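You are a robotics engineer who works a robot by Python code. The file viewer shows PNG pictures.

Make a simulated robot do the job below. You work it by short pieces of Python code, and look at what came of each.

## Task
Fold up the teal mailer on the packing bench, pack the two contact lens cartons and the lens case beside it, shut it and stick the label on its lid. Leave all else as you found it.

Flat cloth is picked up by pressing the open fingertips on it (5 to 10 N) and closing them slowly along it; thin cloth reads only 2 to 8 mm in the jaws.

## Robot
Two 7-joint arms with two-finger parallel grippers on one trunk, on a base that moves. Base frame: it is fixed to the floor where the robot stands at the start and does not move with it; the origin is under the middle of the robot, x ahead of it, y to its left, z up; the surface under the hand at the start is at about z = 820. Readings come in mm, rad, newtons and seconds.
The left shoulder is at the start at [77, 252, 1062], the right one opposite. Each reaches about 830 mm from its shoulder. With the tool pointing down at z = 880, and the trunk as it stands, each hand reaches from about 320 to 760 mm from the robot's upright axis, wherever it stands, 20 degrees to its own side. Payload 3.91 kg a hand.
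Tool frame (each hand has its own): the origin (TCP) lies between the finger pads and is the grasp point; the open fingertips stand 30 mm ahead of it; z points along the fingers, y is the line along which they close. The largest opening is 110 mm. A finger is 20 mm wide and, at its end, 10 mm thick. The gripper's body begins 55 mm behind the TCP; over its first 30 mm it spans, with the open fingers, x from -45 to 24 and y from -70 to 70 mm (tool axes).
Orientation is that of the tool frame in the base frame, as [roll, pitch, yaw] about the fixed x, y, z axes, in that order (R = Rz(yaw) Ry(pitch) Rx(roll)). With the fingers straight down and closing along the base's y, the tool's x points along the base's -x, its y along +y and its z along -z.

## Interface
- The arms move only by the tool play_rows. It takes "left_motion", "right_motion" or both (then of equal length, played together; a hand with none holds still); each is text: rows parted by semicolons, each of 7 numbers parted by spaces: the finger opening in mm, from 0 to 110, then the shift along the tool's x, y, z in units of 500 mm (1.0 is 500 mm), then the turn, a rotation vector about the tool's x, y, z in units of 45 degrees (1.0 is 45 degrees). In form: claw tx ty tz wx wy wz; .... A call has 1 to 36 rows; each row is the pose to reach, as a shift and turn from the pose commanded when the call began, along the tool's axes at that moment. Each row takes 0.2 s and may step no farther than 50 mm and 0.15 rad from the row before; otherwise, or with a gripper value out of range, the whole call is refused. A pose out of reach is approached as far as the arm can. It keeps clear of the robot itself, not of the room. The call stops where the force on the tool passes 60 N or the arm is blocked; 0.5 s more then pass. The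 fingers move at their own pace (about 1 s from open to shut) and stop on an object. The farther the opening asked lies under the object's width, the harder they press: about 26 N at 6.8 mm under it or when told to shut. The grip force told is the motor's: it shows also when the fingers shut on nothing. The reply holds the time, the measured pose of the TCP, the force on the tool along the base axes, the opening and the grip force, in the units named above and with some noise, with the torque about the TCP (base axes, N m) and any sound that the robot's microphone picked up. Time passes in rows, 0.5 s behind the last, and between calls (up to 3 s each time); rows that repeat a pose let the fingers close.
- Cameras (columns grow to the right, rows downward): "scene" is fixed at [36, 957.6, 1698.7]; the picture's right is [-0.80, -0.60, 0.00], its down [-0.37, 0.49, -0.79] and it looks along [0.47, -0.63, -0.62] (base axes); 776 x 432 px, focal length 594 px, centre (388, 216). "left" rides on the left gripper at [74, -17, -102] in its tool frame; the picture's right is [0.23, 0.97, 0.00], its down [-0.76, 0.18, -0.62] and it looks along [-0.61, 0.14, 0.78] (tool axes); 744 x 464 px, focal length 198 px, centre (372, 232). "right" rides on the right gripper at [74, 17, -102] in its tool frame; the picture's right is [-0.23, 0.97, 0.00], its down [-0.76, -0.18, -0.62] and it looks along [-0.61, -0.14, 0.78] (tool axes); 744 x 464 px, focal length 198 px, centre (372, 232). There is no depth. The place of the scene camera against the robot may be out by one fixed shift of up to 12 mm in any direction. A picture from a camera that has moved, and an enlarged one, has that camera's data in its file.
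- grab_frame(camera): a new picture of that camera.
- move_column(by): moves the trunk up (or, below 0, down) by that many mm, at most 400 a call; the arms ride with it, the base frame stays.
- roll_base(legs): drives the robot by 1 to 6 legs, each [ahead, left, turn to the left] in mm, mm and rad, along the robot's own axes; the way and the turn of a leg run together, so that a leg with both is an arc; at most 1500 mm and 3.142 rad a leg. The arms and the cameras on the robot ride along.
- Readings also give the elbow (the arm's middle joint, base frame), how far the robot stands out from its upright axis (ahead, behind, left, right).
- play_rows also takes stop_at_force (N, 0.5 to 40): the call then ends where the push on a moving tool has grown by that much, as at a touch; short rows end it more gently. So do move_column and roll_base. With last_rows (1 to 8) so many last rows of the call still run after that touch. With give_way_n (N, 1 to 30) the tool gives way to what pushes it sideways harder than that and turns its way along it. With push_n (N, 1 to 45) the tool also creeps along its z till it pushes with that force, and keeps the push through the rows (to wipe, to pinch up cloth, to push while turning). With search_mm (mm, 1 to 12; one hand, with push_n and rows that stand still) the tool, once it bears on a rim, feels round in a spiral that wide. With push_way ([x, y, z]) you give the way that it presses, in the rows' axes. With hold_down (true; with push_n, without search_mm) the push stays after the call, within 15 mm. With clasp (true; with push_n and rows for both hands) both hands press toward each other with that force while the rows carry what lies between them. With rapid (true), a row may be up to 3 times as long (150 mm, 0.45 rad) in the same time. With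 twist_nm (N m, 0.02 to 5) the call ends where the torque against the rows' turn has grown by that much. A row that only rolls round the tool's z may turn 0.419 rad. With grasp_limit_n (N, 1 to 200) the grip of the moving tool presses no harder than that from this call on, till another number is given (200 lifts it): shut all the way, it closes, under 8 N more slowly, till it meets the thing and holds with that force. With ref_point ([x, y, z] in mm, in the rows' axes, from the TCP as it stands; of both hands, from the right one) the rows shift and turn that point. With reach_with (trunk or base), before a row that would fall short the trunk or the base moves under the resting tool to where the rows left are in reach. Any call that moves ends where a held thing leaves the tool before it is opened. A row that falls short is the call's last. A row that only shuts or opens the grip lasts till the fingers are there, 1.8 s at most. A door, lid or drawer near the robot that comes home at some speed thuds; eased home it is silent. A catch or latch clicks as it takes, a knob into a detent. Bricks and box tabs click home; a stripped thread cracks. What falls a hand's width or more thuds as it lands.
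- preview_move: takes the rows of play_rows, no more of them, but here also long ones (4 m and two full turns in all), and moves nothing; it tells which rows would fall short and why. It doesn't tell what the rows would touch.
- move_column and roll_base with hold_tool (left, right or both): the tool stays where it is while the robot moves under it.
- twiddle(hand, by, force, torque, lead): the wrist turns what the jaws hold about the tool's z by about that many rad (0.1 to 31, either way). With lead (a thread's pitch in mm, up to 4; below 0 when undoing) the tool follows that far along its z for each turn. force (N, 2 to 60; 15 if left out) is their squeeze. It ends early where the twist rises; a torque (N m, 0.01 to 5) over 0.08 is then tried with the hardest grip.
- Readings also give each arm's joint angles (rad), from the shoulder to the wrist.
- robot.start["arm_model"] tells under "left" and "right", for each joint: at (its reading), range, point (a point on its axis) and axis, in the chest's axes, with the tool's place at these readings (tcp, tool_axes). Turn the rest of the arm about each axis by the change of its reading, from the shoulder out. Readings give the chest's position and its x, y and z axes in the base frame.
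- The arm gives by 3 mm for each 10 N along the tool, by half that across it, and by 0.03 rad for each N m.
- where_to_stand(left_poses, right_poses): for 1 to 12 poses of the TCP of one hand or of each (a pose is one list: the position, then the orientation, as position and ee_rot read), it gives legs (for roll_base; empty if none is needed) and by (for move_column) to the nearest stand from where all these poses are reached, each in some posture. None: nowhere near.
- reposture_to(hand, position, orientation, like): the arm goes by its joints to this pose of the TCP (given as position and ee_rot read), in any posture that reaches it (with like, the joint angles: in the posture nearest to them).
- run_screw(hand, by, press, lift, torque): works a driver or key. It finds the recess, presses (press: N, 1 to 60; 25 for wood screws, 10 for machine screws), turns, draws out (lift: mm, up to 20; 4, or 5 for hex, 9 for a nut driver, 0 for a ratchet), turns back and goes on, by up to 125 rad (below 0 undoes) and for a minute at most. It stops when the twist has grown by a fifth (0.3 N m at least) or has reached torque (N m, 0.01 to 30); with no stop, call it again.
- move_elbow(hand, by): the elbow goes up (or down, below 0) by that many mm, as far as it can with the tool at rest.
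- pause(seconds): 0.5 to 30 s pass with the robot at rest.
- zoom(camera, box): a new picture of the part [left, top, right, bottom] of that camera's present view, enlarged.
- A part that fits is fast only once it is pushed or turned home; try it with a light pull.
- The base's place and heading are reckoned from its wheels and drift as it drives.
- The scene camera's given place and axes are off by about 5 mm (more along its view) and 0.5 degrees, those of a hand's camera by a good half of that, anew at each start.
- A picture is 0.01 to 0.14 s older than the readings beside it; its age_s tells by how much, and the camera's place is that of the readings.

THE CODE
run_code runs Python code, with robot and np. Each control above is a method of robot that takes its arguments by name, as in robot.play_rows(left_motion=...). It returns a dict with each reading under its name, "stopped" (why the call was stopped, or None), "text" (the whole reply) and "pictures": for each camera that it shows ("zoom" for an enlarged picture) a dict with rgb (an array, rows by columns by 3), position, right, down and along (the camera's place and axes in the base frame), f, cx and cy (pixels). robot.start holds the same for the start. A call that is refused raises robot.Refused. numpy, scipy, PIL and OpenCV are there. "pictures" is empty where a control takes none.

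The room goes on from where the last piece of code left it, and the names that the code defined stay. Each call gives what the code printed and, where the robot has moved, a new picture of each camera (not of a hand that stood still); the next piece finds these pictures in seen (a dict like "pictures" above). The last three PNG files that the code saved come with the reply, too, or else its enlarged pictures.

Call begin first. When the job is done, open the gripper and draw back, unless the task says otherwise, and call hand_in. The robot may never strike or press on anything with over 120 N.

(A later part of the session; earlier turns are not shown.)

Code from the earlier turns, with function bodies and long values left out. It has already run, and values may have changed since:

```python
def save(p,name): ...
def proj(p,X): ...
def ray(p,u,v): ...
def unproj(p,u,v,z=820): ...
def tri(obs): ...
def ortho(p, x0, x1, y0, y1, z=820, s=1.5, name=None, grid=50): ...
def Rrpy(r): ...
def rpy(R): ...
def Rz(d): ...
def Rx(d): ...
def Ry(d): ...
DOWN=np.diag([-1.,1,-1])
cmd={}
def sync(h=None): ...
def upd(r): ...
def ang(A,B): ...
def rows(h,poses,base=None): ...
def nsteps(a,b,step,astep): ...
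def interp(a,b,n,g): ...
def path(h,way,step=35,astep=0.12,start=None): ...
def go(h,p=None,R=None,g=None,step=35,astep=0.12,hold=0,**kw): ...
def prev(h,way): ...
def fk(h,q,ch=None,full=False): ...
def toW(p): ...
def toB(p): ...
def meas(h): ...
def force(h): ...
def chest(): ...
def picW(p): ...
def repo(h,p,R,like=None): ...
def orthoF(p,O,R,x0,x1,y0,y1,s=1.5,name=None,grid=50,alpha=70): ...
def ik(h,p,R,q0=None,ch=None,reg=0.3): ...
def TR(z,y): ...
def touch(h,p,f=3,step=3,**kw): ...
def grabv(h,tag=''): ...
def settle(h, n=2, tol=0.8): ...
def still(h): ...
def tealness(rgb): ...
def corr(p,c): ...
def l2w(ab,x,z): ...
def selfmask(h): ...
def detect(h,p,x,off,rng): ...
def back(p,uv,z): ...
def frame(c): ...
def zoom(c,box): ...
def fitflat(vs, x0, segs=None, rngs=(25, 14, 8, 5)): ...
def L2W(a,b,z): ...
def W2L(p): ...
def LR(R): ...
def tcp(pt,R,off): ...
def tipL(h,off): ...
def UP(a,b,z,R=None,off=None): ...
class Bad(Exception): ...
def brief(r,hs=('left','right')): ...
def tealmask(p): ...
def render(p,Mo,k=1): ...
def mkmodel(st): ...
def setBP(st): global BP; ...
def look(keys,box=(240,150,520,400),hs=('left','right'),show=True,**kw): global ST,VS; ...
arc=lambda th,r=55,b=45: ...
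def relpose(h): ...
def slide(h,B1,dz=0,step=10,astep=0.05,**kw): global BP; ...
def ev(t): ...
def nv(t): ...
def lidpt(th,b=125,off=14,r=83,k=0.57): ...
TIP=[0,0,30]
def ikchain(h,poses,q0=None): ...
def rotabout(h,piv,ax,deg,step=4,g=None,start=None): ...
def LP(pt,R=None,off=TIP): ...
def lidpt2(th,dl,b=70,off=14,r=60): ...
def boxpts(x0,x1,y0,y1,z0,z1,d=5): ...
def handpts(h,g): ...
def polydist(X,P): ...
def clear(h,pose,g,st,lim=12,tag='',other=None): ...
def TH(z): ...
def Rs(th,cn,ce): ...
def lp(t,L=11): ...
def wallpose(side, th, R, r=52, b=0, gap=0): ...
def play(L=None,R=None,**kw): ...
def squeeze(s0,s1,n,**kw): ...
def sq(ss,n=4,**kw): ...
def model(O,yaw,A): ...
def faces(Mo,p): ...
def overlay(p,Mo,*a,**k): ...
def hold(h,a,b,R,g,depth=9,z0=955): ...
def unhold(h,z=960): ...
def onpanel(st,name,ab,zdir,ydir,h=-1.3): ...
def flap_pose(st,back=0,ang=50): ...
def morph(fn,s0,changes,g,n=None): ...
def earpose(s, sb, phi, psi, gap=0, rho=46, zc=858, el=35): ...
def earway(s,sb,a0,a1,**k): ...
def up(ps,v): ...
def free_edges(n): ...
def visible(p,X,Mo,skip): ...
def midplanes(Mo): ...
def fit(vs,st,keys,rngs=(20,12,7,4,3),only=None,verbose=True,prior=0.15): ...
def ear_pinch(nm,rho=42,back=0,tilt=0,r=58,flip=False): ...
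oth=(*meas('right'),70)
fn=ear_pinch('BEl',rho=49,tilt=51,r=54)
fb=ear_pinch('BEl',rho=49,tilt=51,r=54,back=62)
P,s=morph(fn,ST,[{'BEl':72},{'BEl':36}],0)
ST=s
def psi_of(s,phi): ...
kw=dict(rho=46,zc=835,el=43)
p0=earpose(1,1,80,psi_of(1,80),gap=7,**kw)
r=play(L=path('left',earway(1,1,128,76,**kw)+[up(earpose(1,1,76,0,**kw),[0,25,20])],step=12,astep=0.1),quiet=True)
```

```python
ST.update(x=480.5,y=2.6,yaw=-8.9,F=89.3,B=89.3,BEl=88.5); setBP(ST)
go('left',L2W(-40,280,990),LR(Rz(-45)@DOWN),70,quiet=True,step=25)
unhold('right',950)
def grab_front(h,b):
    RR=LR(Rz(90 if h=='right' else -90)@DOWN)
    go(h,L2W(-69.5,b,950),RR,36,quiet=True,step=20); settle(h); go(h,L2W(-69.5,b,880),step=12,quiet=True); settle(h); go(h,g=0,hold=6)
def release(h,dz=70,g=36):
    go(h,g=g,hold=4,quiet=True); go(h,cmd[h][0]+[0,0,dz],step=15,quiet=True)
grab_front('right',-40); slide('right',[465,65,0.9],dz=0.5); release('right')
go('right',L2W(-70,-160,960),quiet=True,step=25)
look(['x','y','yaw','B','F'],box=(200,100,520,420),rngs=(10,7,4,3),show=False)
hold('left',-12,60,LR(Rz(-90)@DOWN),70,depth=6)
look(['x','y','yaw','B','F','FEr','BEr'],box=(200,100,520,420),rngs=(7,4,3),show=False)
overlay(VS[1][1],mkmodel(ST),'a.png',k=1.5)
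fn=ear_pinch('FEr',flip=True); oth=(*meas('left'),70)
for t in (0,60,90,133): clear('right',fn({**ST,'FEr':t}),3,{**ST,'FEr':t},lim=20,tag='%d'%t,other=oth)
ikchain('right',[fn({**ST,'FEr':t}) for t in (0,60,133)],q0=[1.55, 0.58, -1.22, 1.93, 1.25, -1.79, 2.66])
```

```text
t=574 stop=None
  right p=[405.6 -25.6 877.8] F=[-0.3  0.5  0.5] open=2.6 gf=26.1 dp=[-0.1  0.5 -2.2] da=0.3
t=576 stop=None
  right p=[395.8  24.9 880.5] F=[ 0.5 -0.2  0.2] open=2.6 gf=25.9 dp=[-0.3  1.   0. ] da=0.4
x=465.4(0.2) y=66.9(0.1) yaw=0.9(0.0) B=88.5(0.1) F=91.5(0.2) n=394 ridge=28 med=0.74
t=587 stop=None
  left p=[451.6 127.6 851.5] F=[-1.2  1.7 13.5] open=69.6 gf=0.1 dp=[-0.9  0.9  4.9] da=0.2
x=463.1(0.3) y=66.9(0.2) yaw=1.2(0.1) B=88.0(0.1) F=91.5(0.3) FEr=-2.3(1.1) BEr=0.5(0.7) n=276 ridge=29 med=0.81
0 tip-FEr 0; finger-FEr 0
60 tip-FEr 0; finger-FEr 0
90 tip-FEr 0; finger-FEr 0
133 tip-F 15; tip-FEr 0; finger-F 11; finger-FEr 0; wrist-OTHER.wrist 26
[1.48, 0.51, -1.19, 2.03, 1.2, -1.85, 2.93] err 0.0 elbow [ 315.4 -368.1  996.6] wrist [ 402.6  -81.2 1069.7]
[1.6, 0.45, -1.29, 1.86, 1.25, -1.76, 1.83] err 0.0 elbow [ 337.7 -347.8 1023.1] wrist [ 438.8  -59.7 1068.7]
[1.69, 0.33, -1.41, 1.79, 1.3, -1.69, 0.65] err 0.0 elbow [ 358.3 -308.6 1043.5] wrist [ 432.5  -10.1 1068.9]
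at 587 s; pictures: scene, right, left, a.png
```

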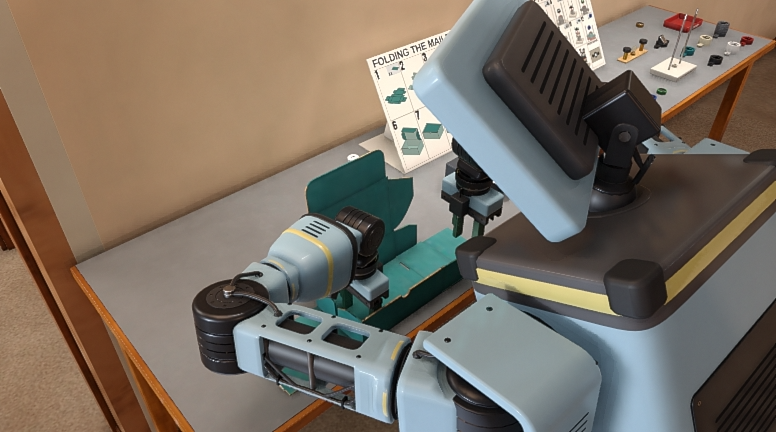

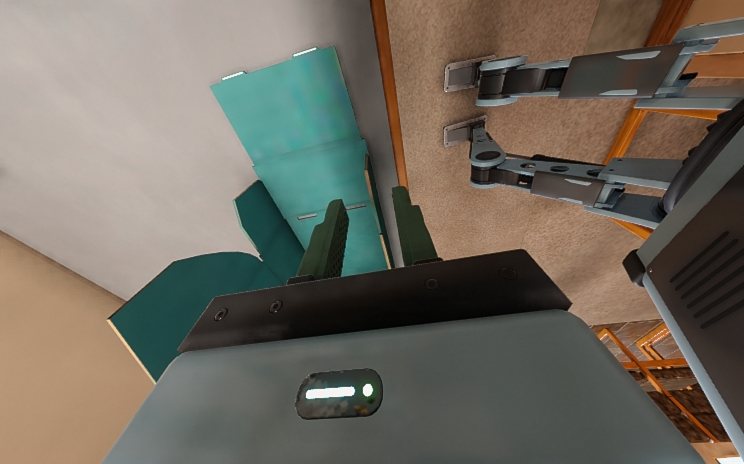

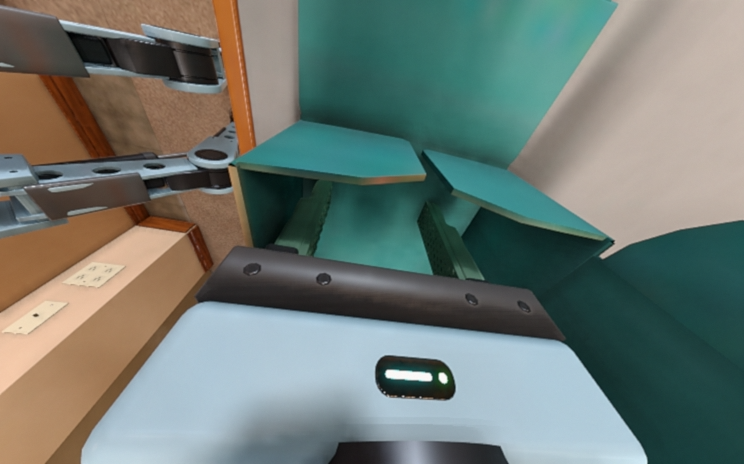

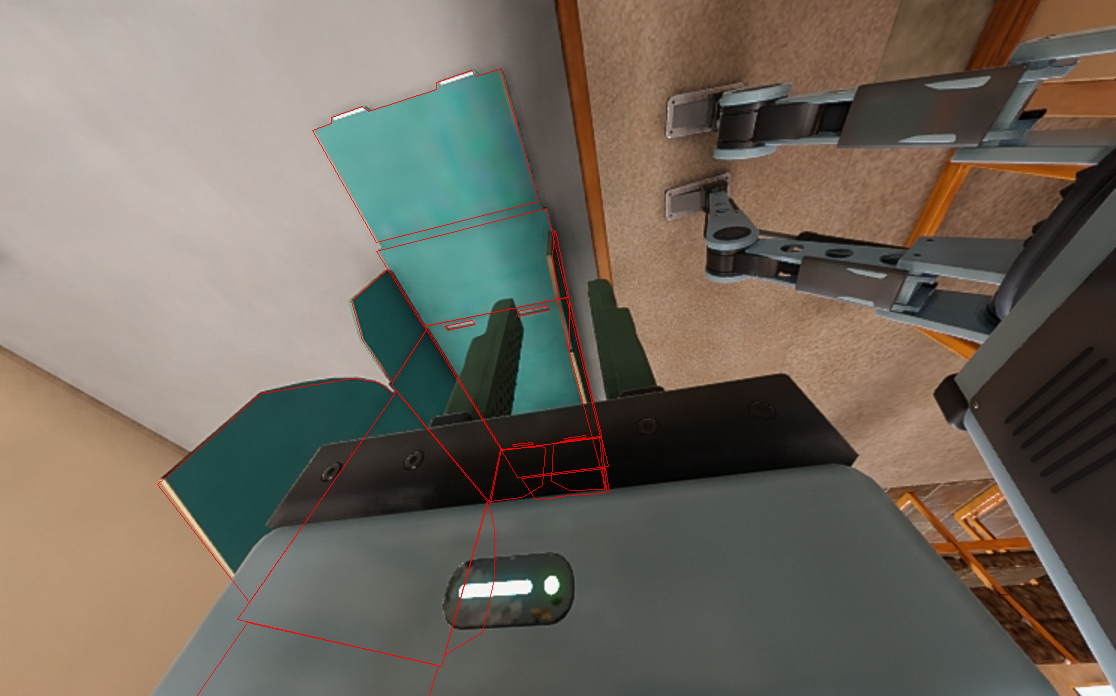

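```python
ST.update(x=464.2,y=66.9,yaw=1.05,F=90,B=88.5,FEr=0,BEr=0); setBP(ST)
fn=ear_pinch('FEr',flip=True); fb=ear_pinch('FEr',flip=True,back=62)
play(R=path('right',[(L2W(-70,-175,970),LR(DOWN),30),(L2W(-70,-165,960),fb(ST)[1],30),(*fb(ST),30)],astep=0.14),quiet=True); settle('right')
play(R=path('right',[(*fn(ST),30)],step=12),quiet=True); settle('right'); go('right',g=0,hold=5)
P,s=morph(fn,ST,[{'F':88.5,'FEr':2},{'FEr':133},{'FEr':89}],0)
r=play(R=P,stop_at_force=10); print(force('left')); assert not r['stopped']
ST=s; ST['F']=89.5
release('right',g=26)
look(['x','y','yaw','F'],box=(200,100,520,420),rngs=(7,4,3),show=False)
overlay(zoom('right',[230,80,470,260]),mkmodel(ST),'b.png',k=1.5)
```

```text
t=599 stop=None
  right p=[399.4 -81.4 881.4] F=[1.  0.5 0.7] open=2.4 gf=25.8 dp=[ 2.3 -0.3  1.7] da=0.2
t=609 stop=None
  right p=[437.8 -38.6 882.3] F=[2.8 3.  1.5] open=2.5 gf=25.9 dp=[0.7 0.8 1.5] da=0.3
[-2.1 -0.3 13.5]
x=464.6(0.1) y=66.3(0.2) yaw=0.9(0.1) F=88.4(0.2) n=290 ridge=60 med=0.65
at 613 s; pictures: scene, right, b.png
```

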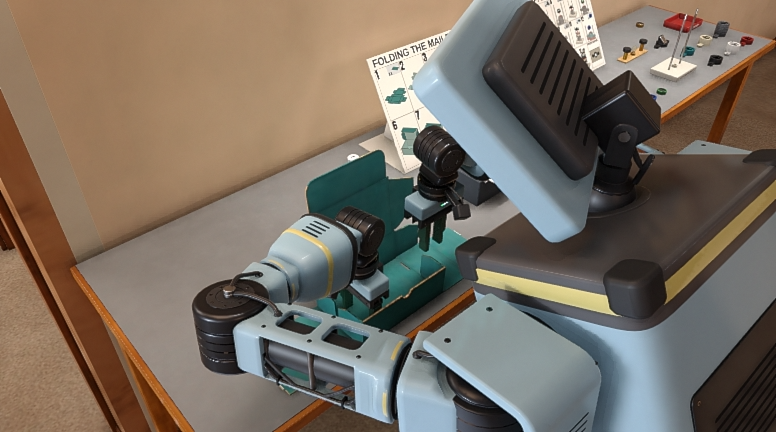

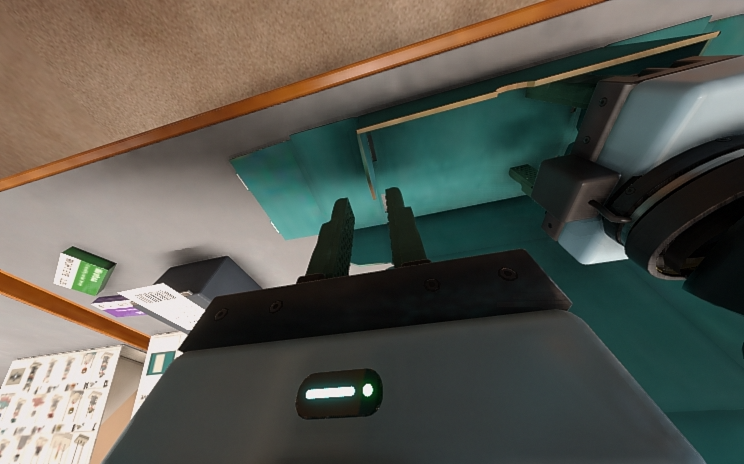

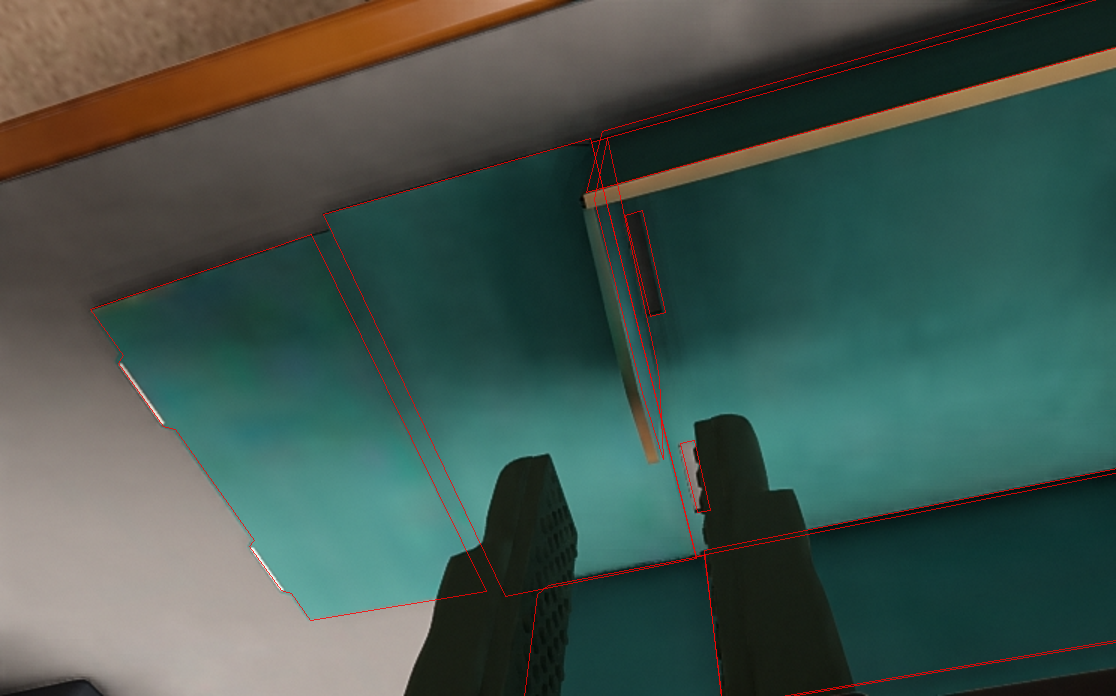

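```python
ST.update(FEr=88,B=88.5,BEr=0,F=89)
fn=ear_pinch('BEr',rho=49,tilt=51,r=54); fb=ear_pinch('BEr',rho=49,tilt=51,r=54,back=62)
for t in (0,72): clear('right',fn({**ST,'BEr':t}),3,{**ST,'BEr':t},lim=12,tag='phi %d'%t,other=oth)
play(R=path('right',[(L2W(-30,-200,965),LR(Rz(30)@DOWN),28),(L2W(30,-245,955),LR(Rx(30)@Rz(90)@DOWN)),fb(ST)],step=25),quiet=True); settle('right')
look(['x','y','yaw','B','L'],box=(200,100,520,420),rngs=(7,4,3),show=False)
overlay(VS[1][1],mkmodel(ST),'a.png',k=1.5)
```

```text
phi 0 tip-BEr 0; finger-BEr 0; body-LFr 9
phi 72 tip-BEr 0; finger-FEr 8; finger-BEr 0; body-F 12; body-FEr 2
x=463.4(0.2) y=65.8(0.2) yaw=0.9(0.1) B=86.4(0.4) L=-2.1(0.5) n=320 ridge=37 med=0.72
at 619 s; pictures: scene, right, a.png
```

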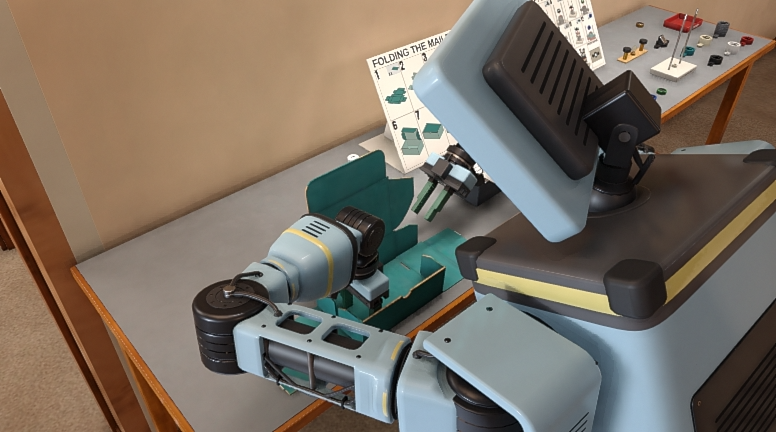

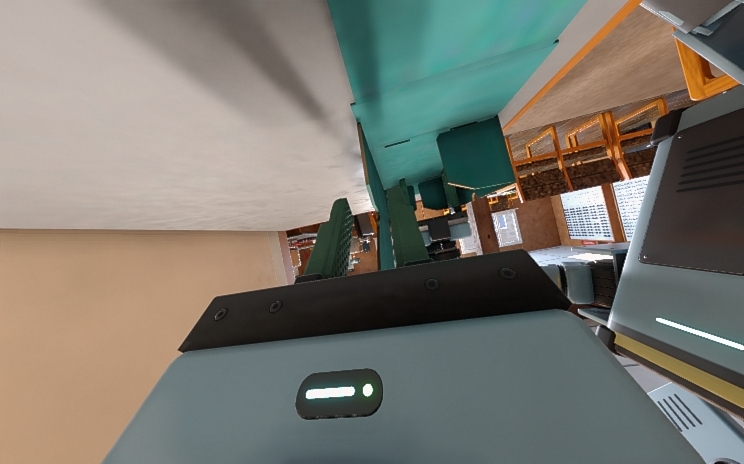

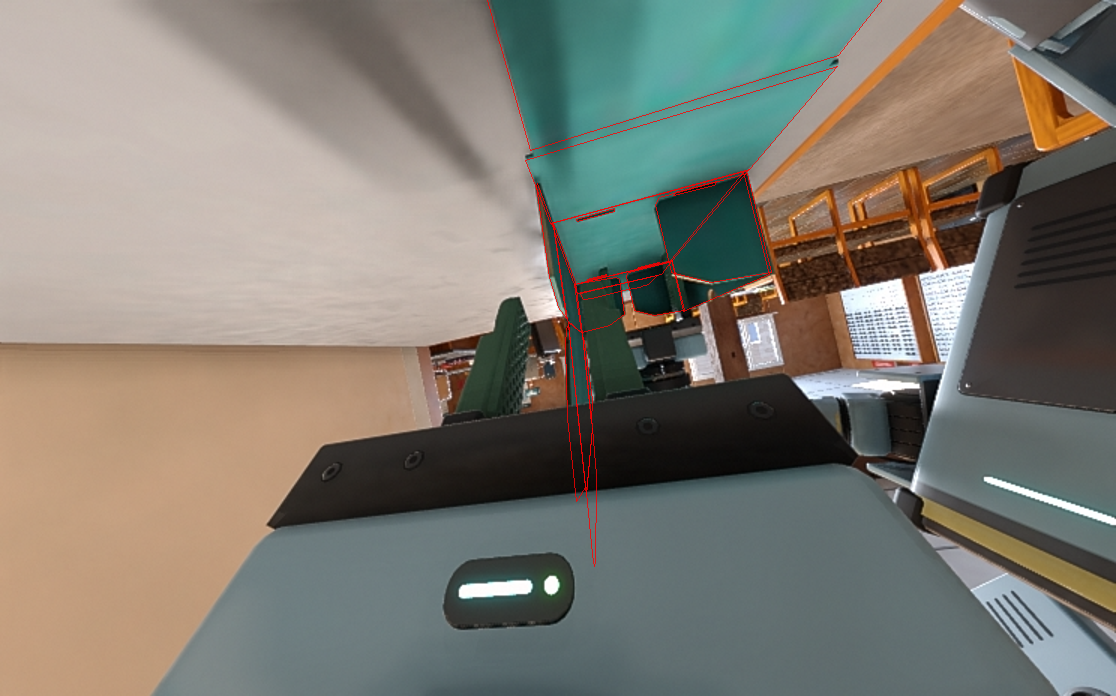

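```python
ST.update(x=464.2,y=66.2,yaw=0.95,B=88,L=-4); setBP(ST)
play(R=path('right',[(*fn(ST),28)],step=12),quiet=True); settle('right'); go('right',g=0,hold=5)
P,s=morph(fn,ST,[{'BEr':72},{'BEr':36}],0)
r=play(R=P,stop_at_force=8); print(force('left')); assert not r['stopped']
ST=s
go('right',g=26,hold=4,quiet=True); play(R=path('right',[(*fb(ST),26)],step=15),quiet=True)
look(['x','y','yaw','B','BEr'],box=(200,100,520,420),rngs=(10,7,4,3),show=False)
assert 25<ST['BEr']<45
ST.update(x=464.2,y=66.2,yaw=0.95); setBP(ST)
p0=earpose(1,-1,ST['BEr'],psi_of(1,33),gap=8,**kw)
play(R=path('right',[(*up(cmd['right'],[0,-30,10]),0),up(p0,[10,-45,35]),p0],step=15),quiet=True); settle('right')
r=play(R=path('right',earway(1,-1,30,127,**kw),step=8,astep=0.08),stop_at_force=4); print(force('left'))
if not r['stopped']:
    r=play(R=path('right',earway(1,-1,127,74,**kw)+[up(earpose(1,-1,74,0,**kw),[0,-25,20])],step=12,astep=0.1),quiet=True)
    play(R=path('right',[(L2W(-20,-190,955),LR(Rz(60)@DOWN),40),(L2W(-15,-120,960),LR(DOWN),60)],step=20),quiet=True)
    ST['BEr']=88
look(['x','y','yaw','B','F'],box=(200,100,520,420),rngs=(7,4,3),show=False)
overlay(zoom('right',[240,90,480,250]),mkmodel(ST),'b.png',k=1.5)
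```

```text
t=623 stop=None
  right p=[539.3 -86.  874. ] F=[-1.8  2.6  0.7] open=2.2 gf=26.2 dp=[ 0.9  0.3 -1.7] da=0.3
t=629 stop=None
  right p=[510.1 -77.5 875.5] F=[-0.8  2.2  3. ] open=2.2 gf=26.0 dp=[ 0.6  0.1 -1.2] da=0.5
[ 0.7 -1.5 11.8]
x=464.1(0.1) y=65.8(0.2) yaw=1.1(0.1) B=89.0(0.1) BEr=36.4(0.4) n=307 ridge=38 med=0.72
t=641 stop=None
  right p=[486.1 -42.2 856.3] F=[ 0.5 -1.1 -0.4] open=0.0 gf=19.3 dp=[-1.3 -1.3  0.8] da=0.5
[-0.9  0.4 12.1]
x=465.6(0.2) y=65.6(0.2) yaw=1.1(0.1) B=88.7(0.1) F=88.1(0.2) n=300 ridge=64 med=0.65
at 648 s; pictures: scene, right, b.png
```

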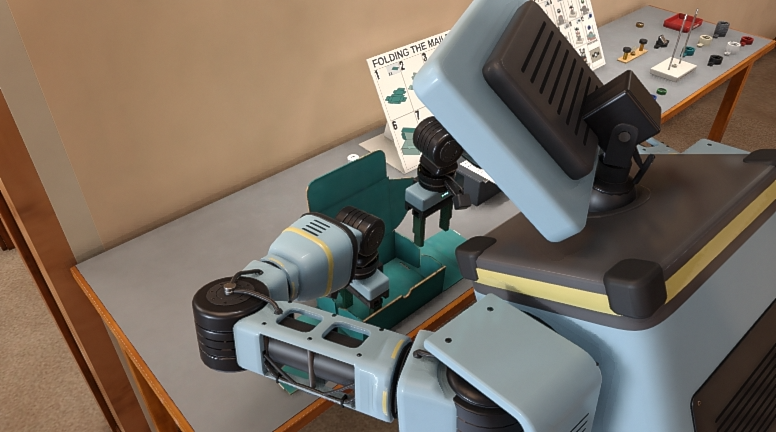

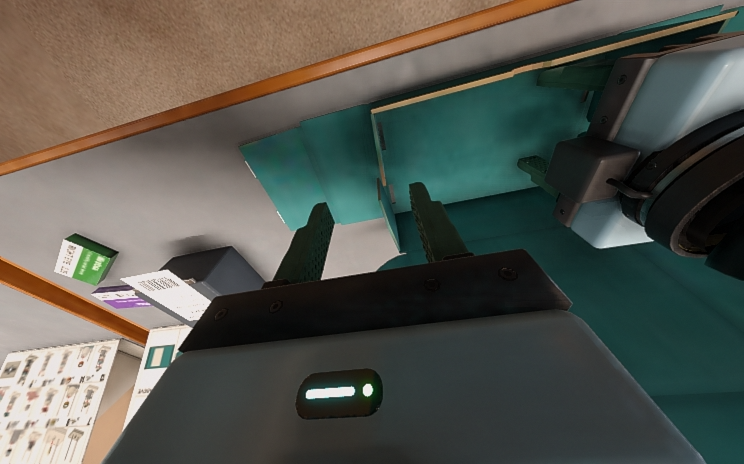

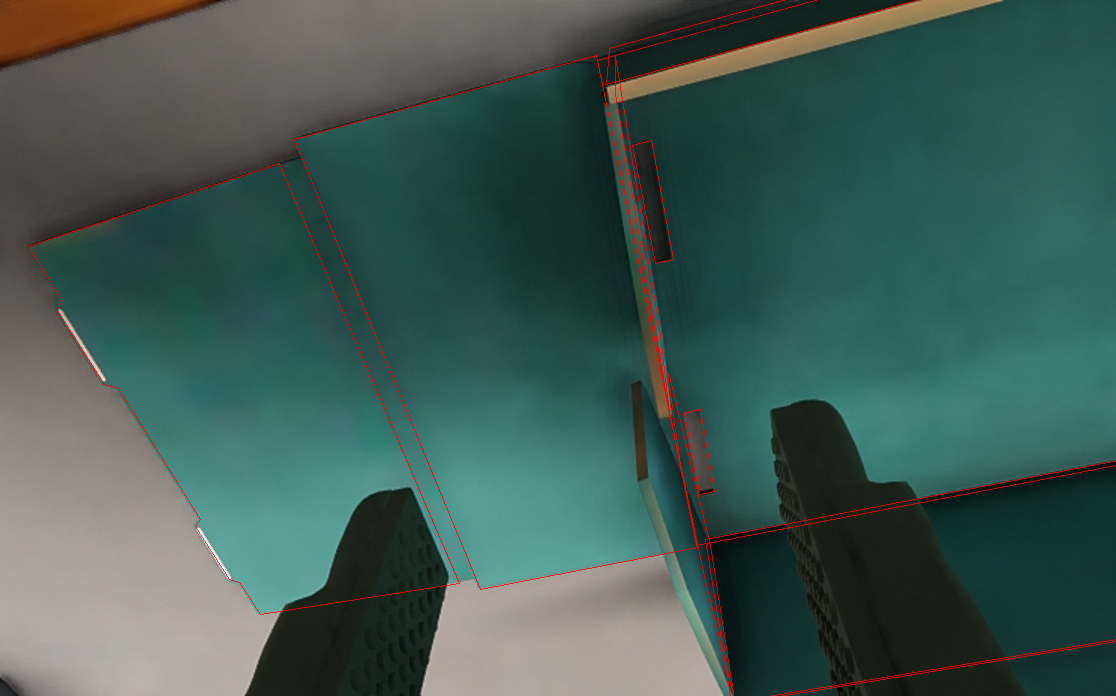

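```python
ST.update(x=464.4,y=66.0,yaw=1.0); setBP(ST)
p0=earpose(1,-1,76,psi_of(1,76),gap=8,**kw)
clear('right',earpose(1,-1,136,psi_of(1,136),**kw),0,{**ST,'BEr':132},lim=15,other=oth)
play(R=path('right',[(L2W(-15,-200,955),LR(Rz(60)@DOWN),0),up(p0,[0,-45,45]),p0],step=20),quiet=True); settle('right')
r=play(R=path('right',earway(1,-1,76,135,**kw),step=8,astep=0.08),stop_at_force=4); print(force('left'))
assert not r['stopped']
r=play(R=path('right',earway(1,-1,135,76,**kw)+[up(earpose(1,-1,76,0,**kw),[0,-25,20])],step=12,astep=0.1),quiet=True)
play(R=path('right',[(L2W(-20,-190,955),LR(Rz(60)@DOWN),40),(L2W(-15,-120,960),LR(DOWN),60)],step=20),quiet=True)
look(['x','y','yaw','B','F'],box=(200,100,520,420),rngs=(7,4,3),show=False)
overlay(zoom('right',[240,90,480,250]),mkmodel(ST),'b.png',k=1.5)
```

```text
tip-TABLE 8; tip-base 5; tip-BEr 0; finger-FEr 15; body-LFr 7
t=656 stop=None
  right p=[490.5 -36.7 856.2] F=[ 0.4 -2.4  0.2] open=0.0 gf=20.6 dp=[ 0.3 -1.1  0.7] da=0.5
[ 0.   0.4 11.7]
x=465.6(0.2) y=65.7(0.2) yaw=1.2(0.1) B=87.8(0.1) F=88.1(0.2) n=290 ridge=53 med=0.69
at 664 s; pictures: scene, right, b.png
```

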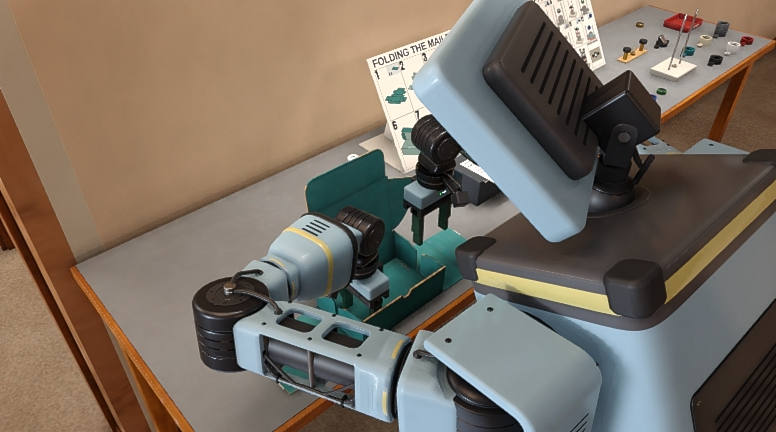

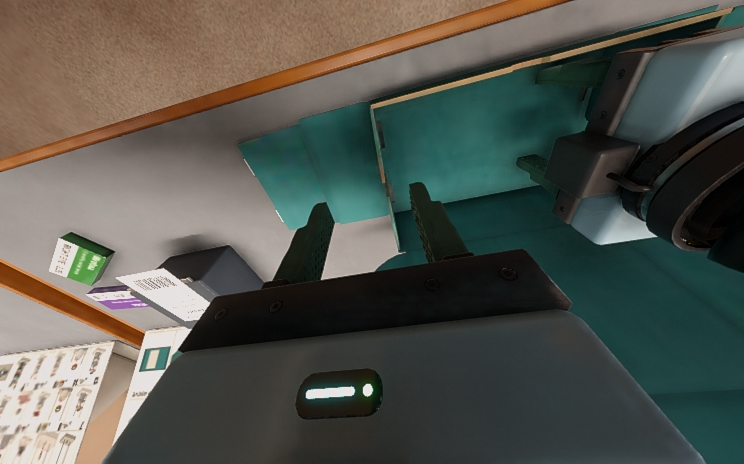

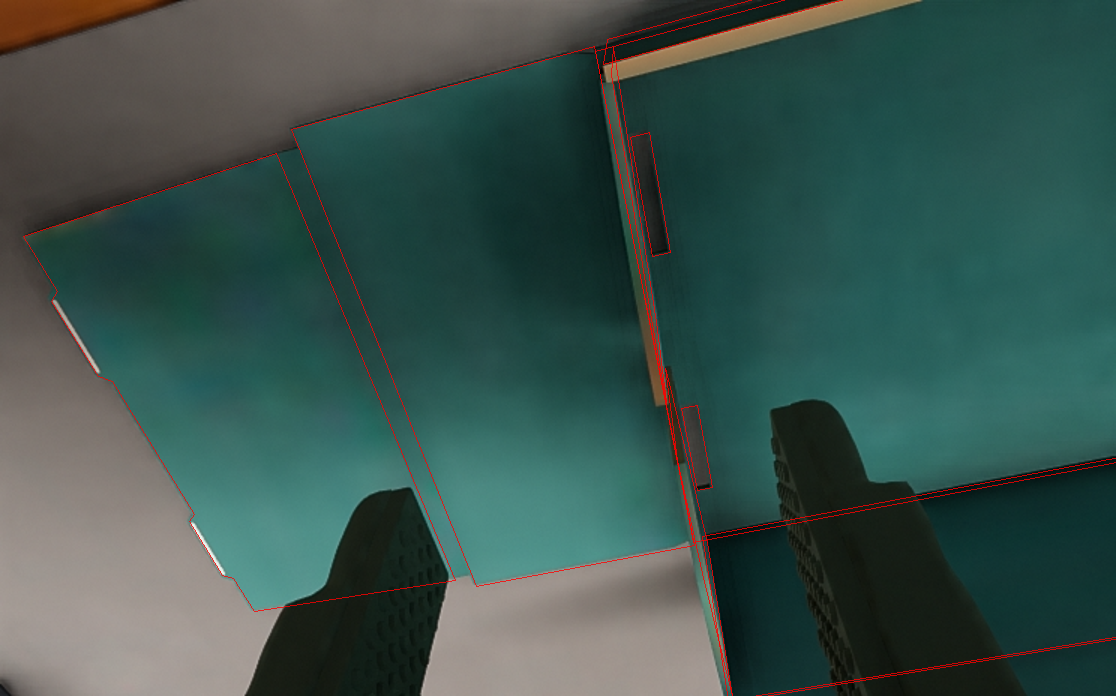

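```python
ST.update(x=464.6,y=66.0,yaw=1.05,BEr=89,F=88.5,B=88); setBP(ST)
unhold('left',965)
go('left',L2W(-30,230,990),LR(Rz(-45)@DOWN),quiet=True,step=25)
go('right',L2W(-60,-60,960),LR(Rz(45)@DOWN),36,quiet=True,step=25)
grab_front('right',-35); slide('right',[393,35,0.9],dz=0.5); release('right',dz=80)
r=upd(robot.roll_base(legs=[[-125,10,0]])); sync(); print(toW([*r['robot x, y, heading'][:2],0]),r['robot x, y, heading'][2],chest()[0])
go('left',L2W(-40,200,1000),LR(Rz(-20)@DOWN),0,quiet=True,step=25)
go('right',L2W(-30,-60,990),LR(DOWN),80,quiet=True,step=25)
look(['x','y','yaw','B','F'],box=(200,100,520,420),rngs=(10,7,4,3),show=True)
```

```text
t=678 stop=None
  right p=[396.1  30.1 879.8] F=[ 0.2 -0.7  0.4] open=2.7 gf=25.7 dp=[ 0.4  0.4 -0.2] da=0.3
t=681 stop=None
  right p=[325.   -0.3 881. ] F=[-0.5 -0.1  0.4] open=2.7 gf=26.1 dp=[1.  0.8 0.5] da=0.3
[-136.6   30.4    0. ] -0.205 [ -91.2   32.2 1151.3]
x=393.5(0.1) y=35.6(0.1) yaw=1.1(0.0) B=87.2(0.1) F=90.1(0.2) n=589 ridge=84 med=0.53
at 690 s; pictures: scene, right, left, a.png, b.png, c.png
```

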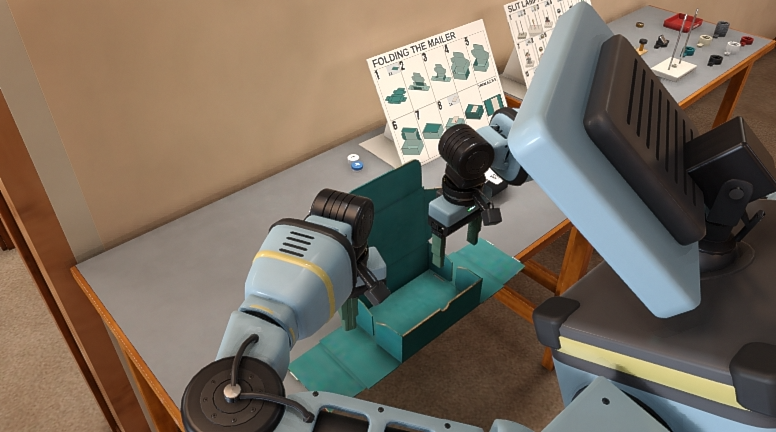

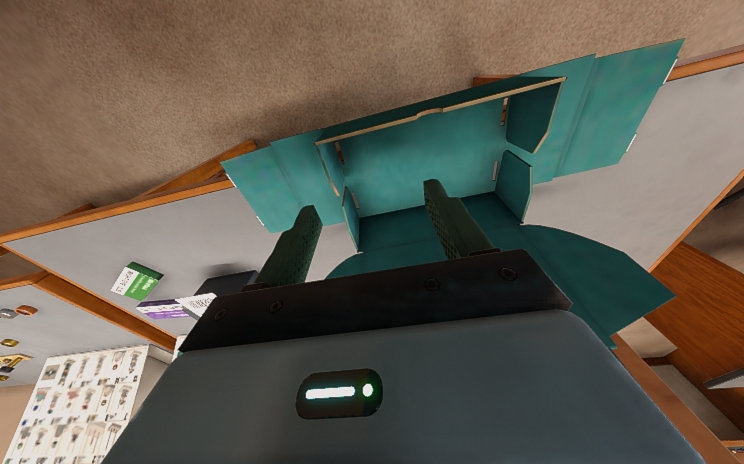

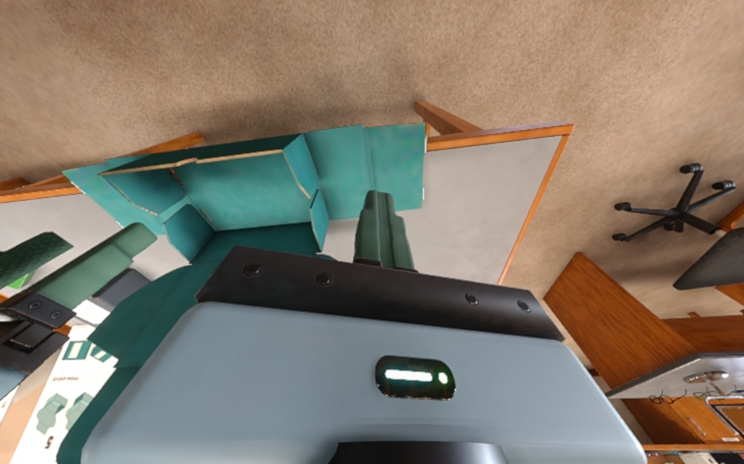

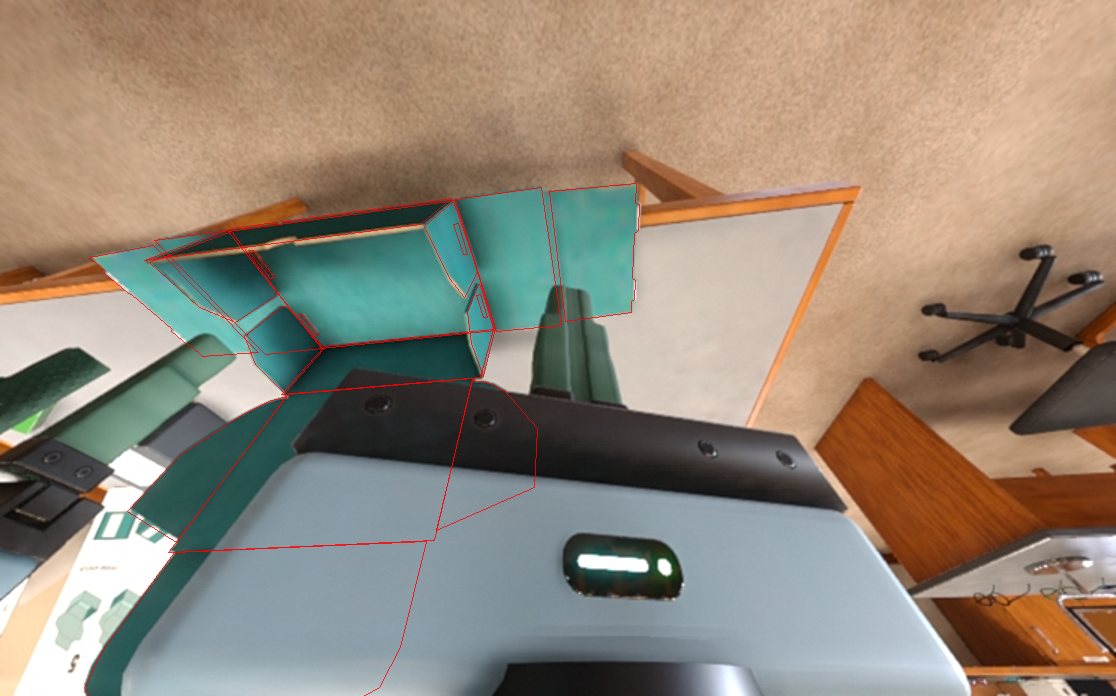

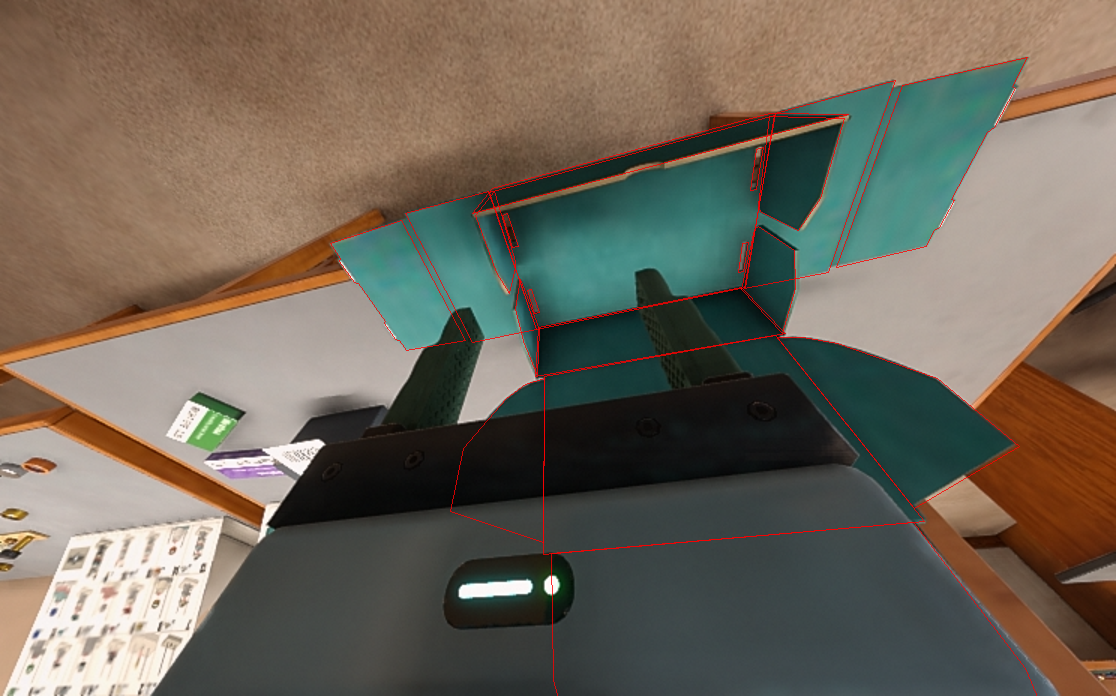

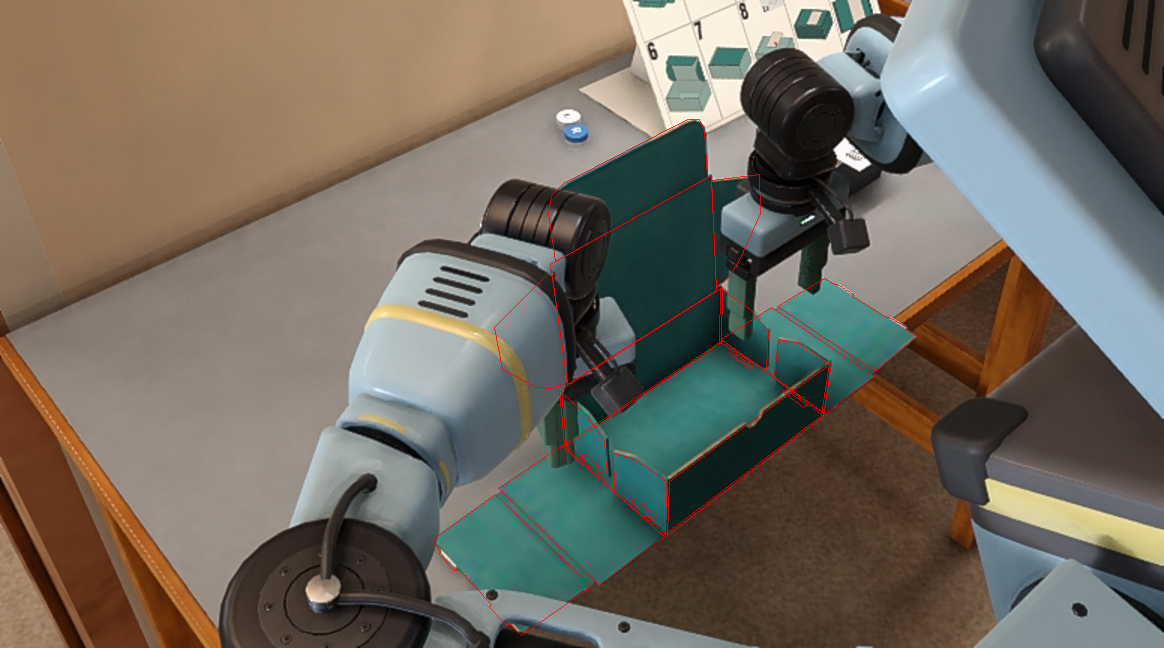

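```python
ST['F']=89
hold('right',-2,-25,LR(DOWN),80,depth=8)
def sidepose(sb,th,r=60,a=-51,gap=0,el=6):
    t=np.radians(th); e=np.array([0,sb*np.cos(t),np.sin(t)]); n=np.array([0,-sb*np.sin(t),np.cos(t)])
    c=np.array([a,108*sb,821.7])+r*e-(1.6+gap+9.7*(abs(np.cos(t))+abs(np.sin(t))))*n-np.array([0,0,20*np.tan(np.radians(el))])
    return LP(c,LR(TH((np.cos(np.radians(el)),0,-np.sin(np.radians(el))))))
oth=(*meas('right'),80)
for t in (0,30,60,90): clear('left',sidepose(1,t),0,{**ST,'Sl':t},lim=15,tag=str(t),other=oth)
p0=sidepose(1,0,gap=4)
way=[LP((-100,160,920),LR(Ry(-20)@DOWN)),LP((-110,160,850),LR(Ry(-45)@DOWN)),LP((-100,165,812),LR(Ry(-70)@DOWN)),up(p0,[-35,0,0])]
ikchain('left',way+[sidepose(1,90)])
play(L=path('left',way,step=25)); settle('left')
r=play(L=path('left',[p0],step=8),stop_at_force=4); print(tipL('left',TIP))
```

```text
t=696 stop=None
  right p=[391.3  11.3 853.1] F=[-2.9 -2.  17.5] open=80.0 gf=0.0 dp=[-0.7  0.7  8.5] da=0.3
0 tip-TABLE 12; tip-Sl 2; tip-Il 12; finger-Sl 9
30 tip-Sl 2; tip-Il 15; finger-Sl 9
60 tip-Sl 2; finger-Sl 9
90 tip-F 5; tip-FEl 5; tip-Sl 2; tip-Il 12; finger-F 10; finger-FEl 9; finger-Sl 9
[2.0, 0.79, -1.6, 2.35, 1.17, -1.55, 1.58] err 0.0 elbow [ 180.7  498.9 1134.2] wrist [ 215.3  192.3 1126.8]
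[1.74, 0.76, -1.89, 2.5, 0.27, -1.67, 1.85] err 0.0 elbow [ 174.   490.5 1059.3] wrist [ 125.   190.6 1005.6]
[1.57, 0.66, -2.18, 2.31, -0.46, -1.8, 2.0] err 0.0 elbow [ 167.2  467.9 1004.4] wrist [ 83.7 194.8 887.3]
[1.51, 0.6, -2.26, 2.13, -0.72, -1.87, 2.08] err 0.0 elbow [166.8 451.1 983.9] wrist [ 85.6 197.8 827.3]
[1.64, 0.52, -2.1, 2.23, -0.52, -1.89, 1.93] err 0.0 elbow [ 198.9  426.7 1014.9] wrist [121.5 149.8 902.6]
t=700 stop=None
  left p=[273.  202.6 808.8] F=[-0.  -0.8 -0.5] open=0.0 gf=20.9 dp=[-1.5  1.2  1.4] da=0.2
t=703 stop=None
  left p=[309.4 201.  808.2] F=[-0.6  0.6 -0.8] open=0.0 gf=20.6 dp=[-0.1 -1.   0.8] da=0.5
[-51.1 166.8 805.2]
at 703 s; pictures: scene, right, left
```

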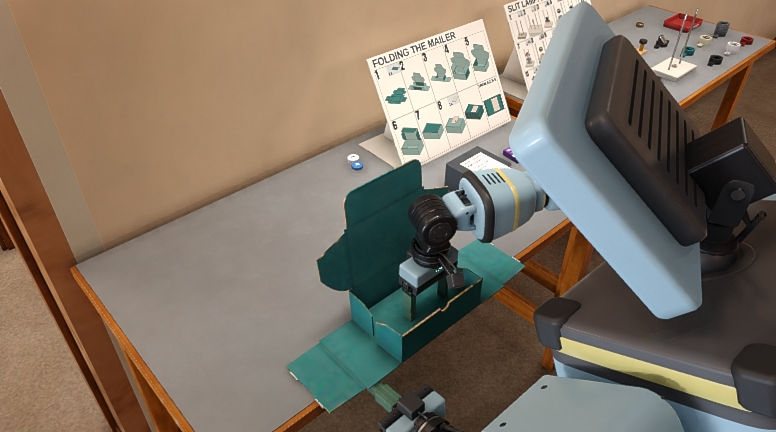

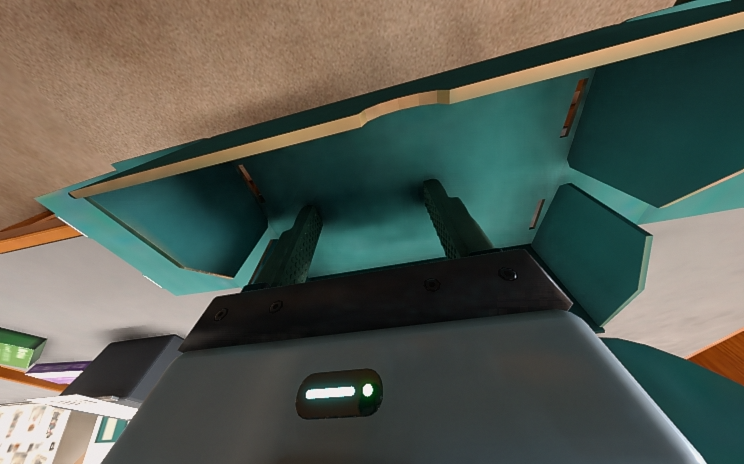

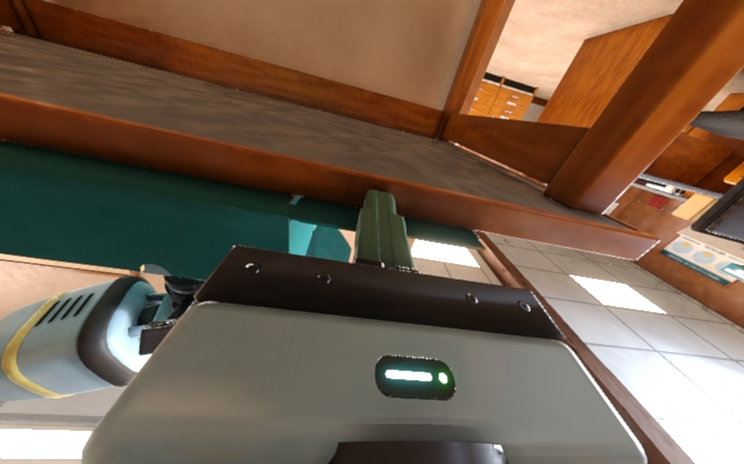

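```python
r=play(L=path('left',[sidepose(1,t) for t in range(0,89,4)],step=8),stop_at_force=5); print(force('right'))
ST['Sl']=86
look(['x','y','yaw','Sl','Il','F','B'],box=(200,100,520,420),rngs=(15,10,7,4,3),show=True)
```

```text
t=708 stop=None
  left p=[309.5 154.8 880.8] F=[ 0.8  1.5 -0.7] open=0.0 gf=20.0 dp=[-0.9 -1.  -1.5] da=0.3
[ 0.3 -1.5 15.2]
x=394.2(0.1) y=36.3(0.2) yaw=0.7(0.1) Sl=91.4(0.6) Il=-2.2(1.2) F=89.5(0.2) B=87.6(0.1) n=411 ridge=49 med=0.69
at 708 s; pictures: scene, left, a.png, b.png, c.png
```

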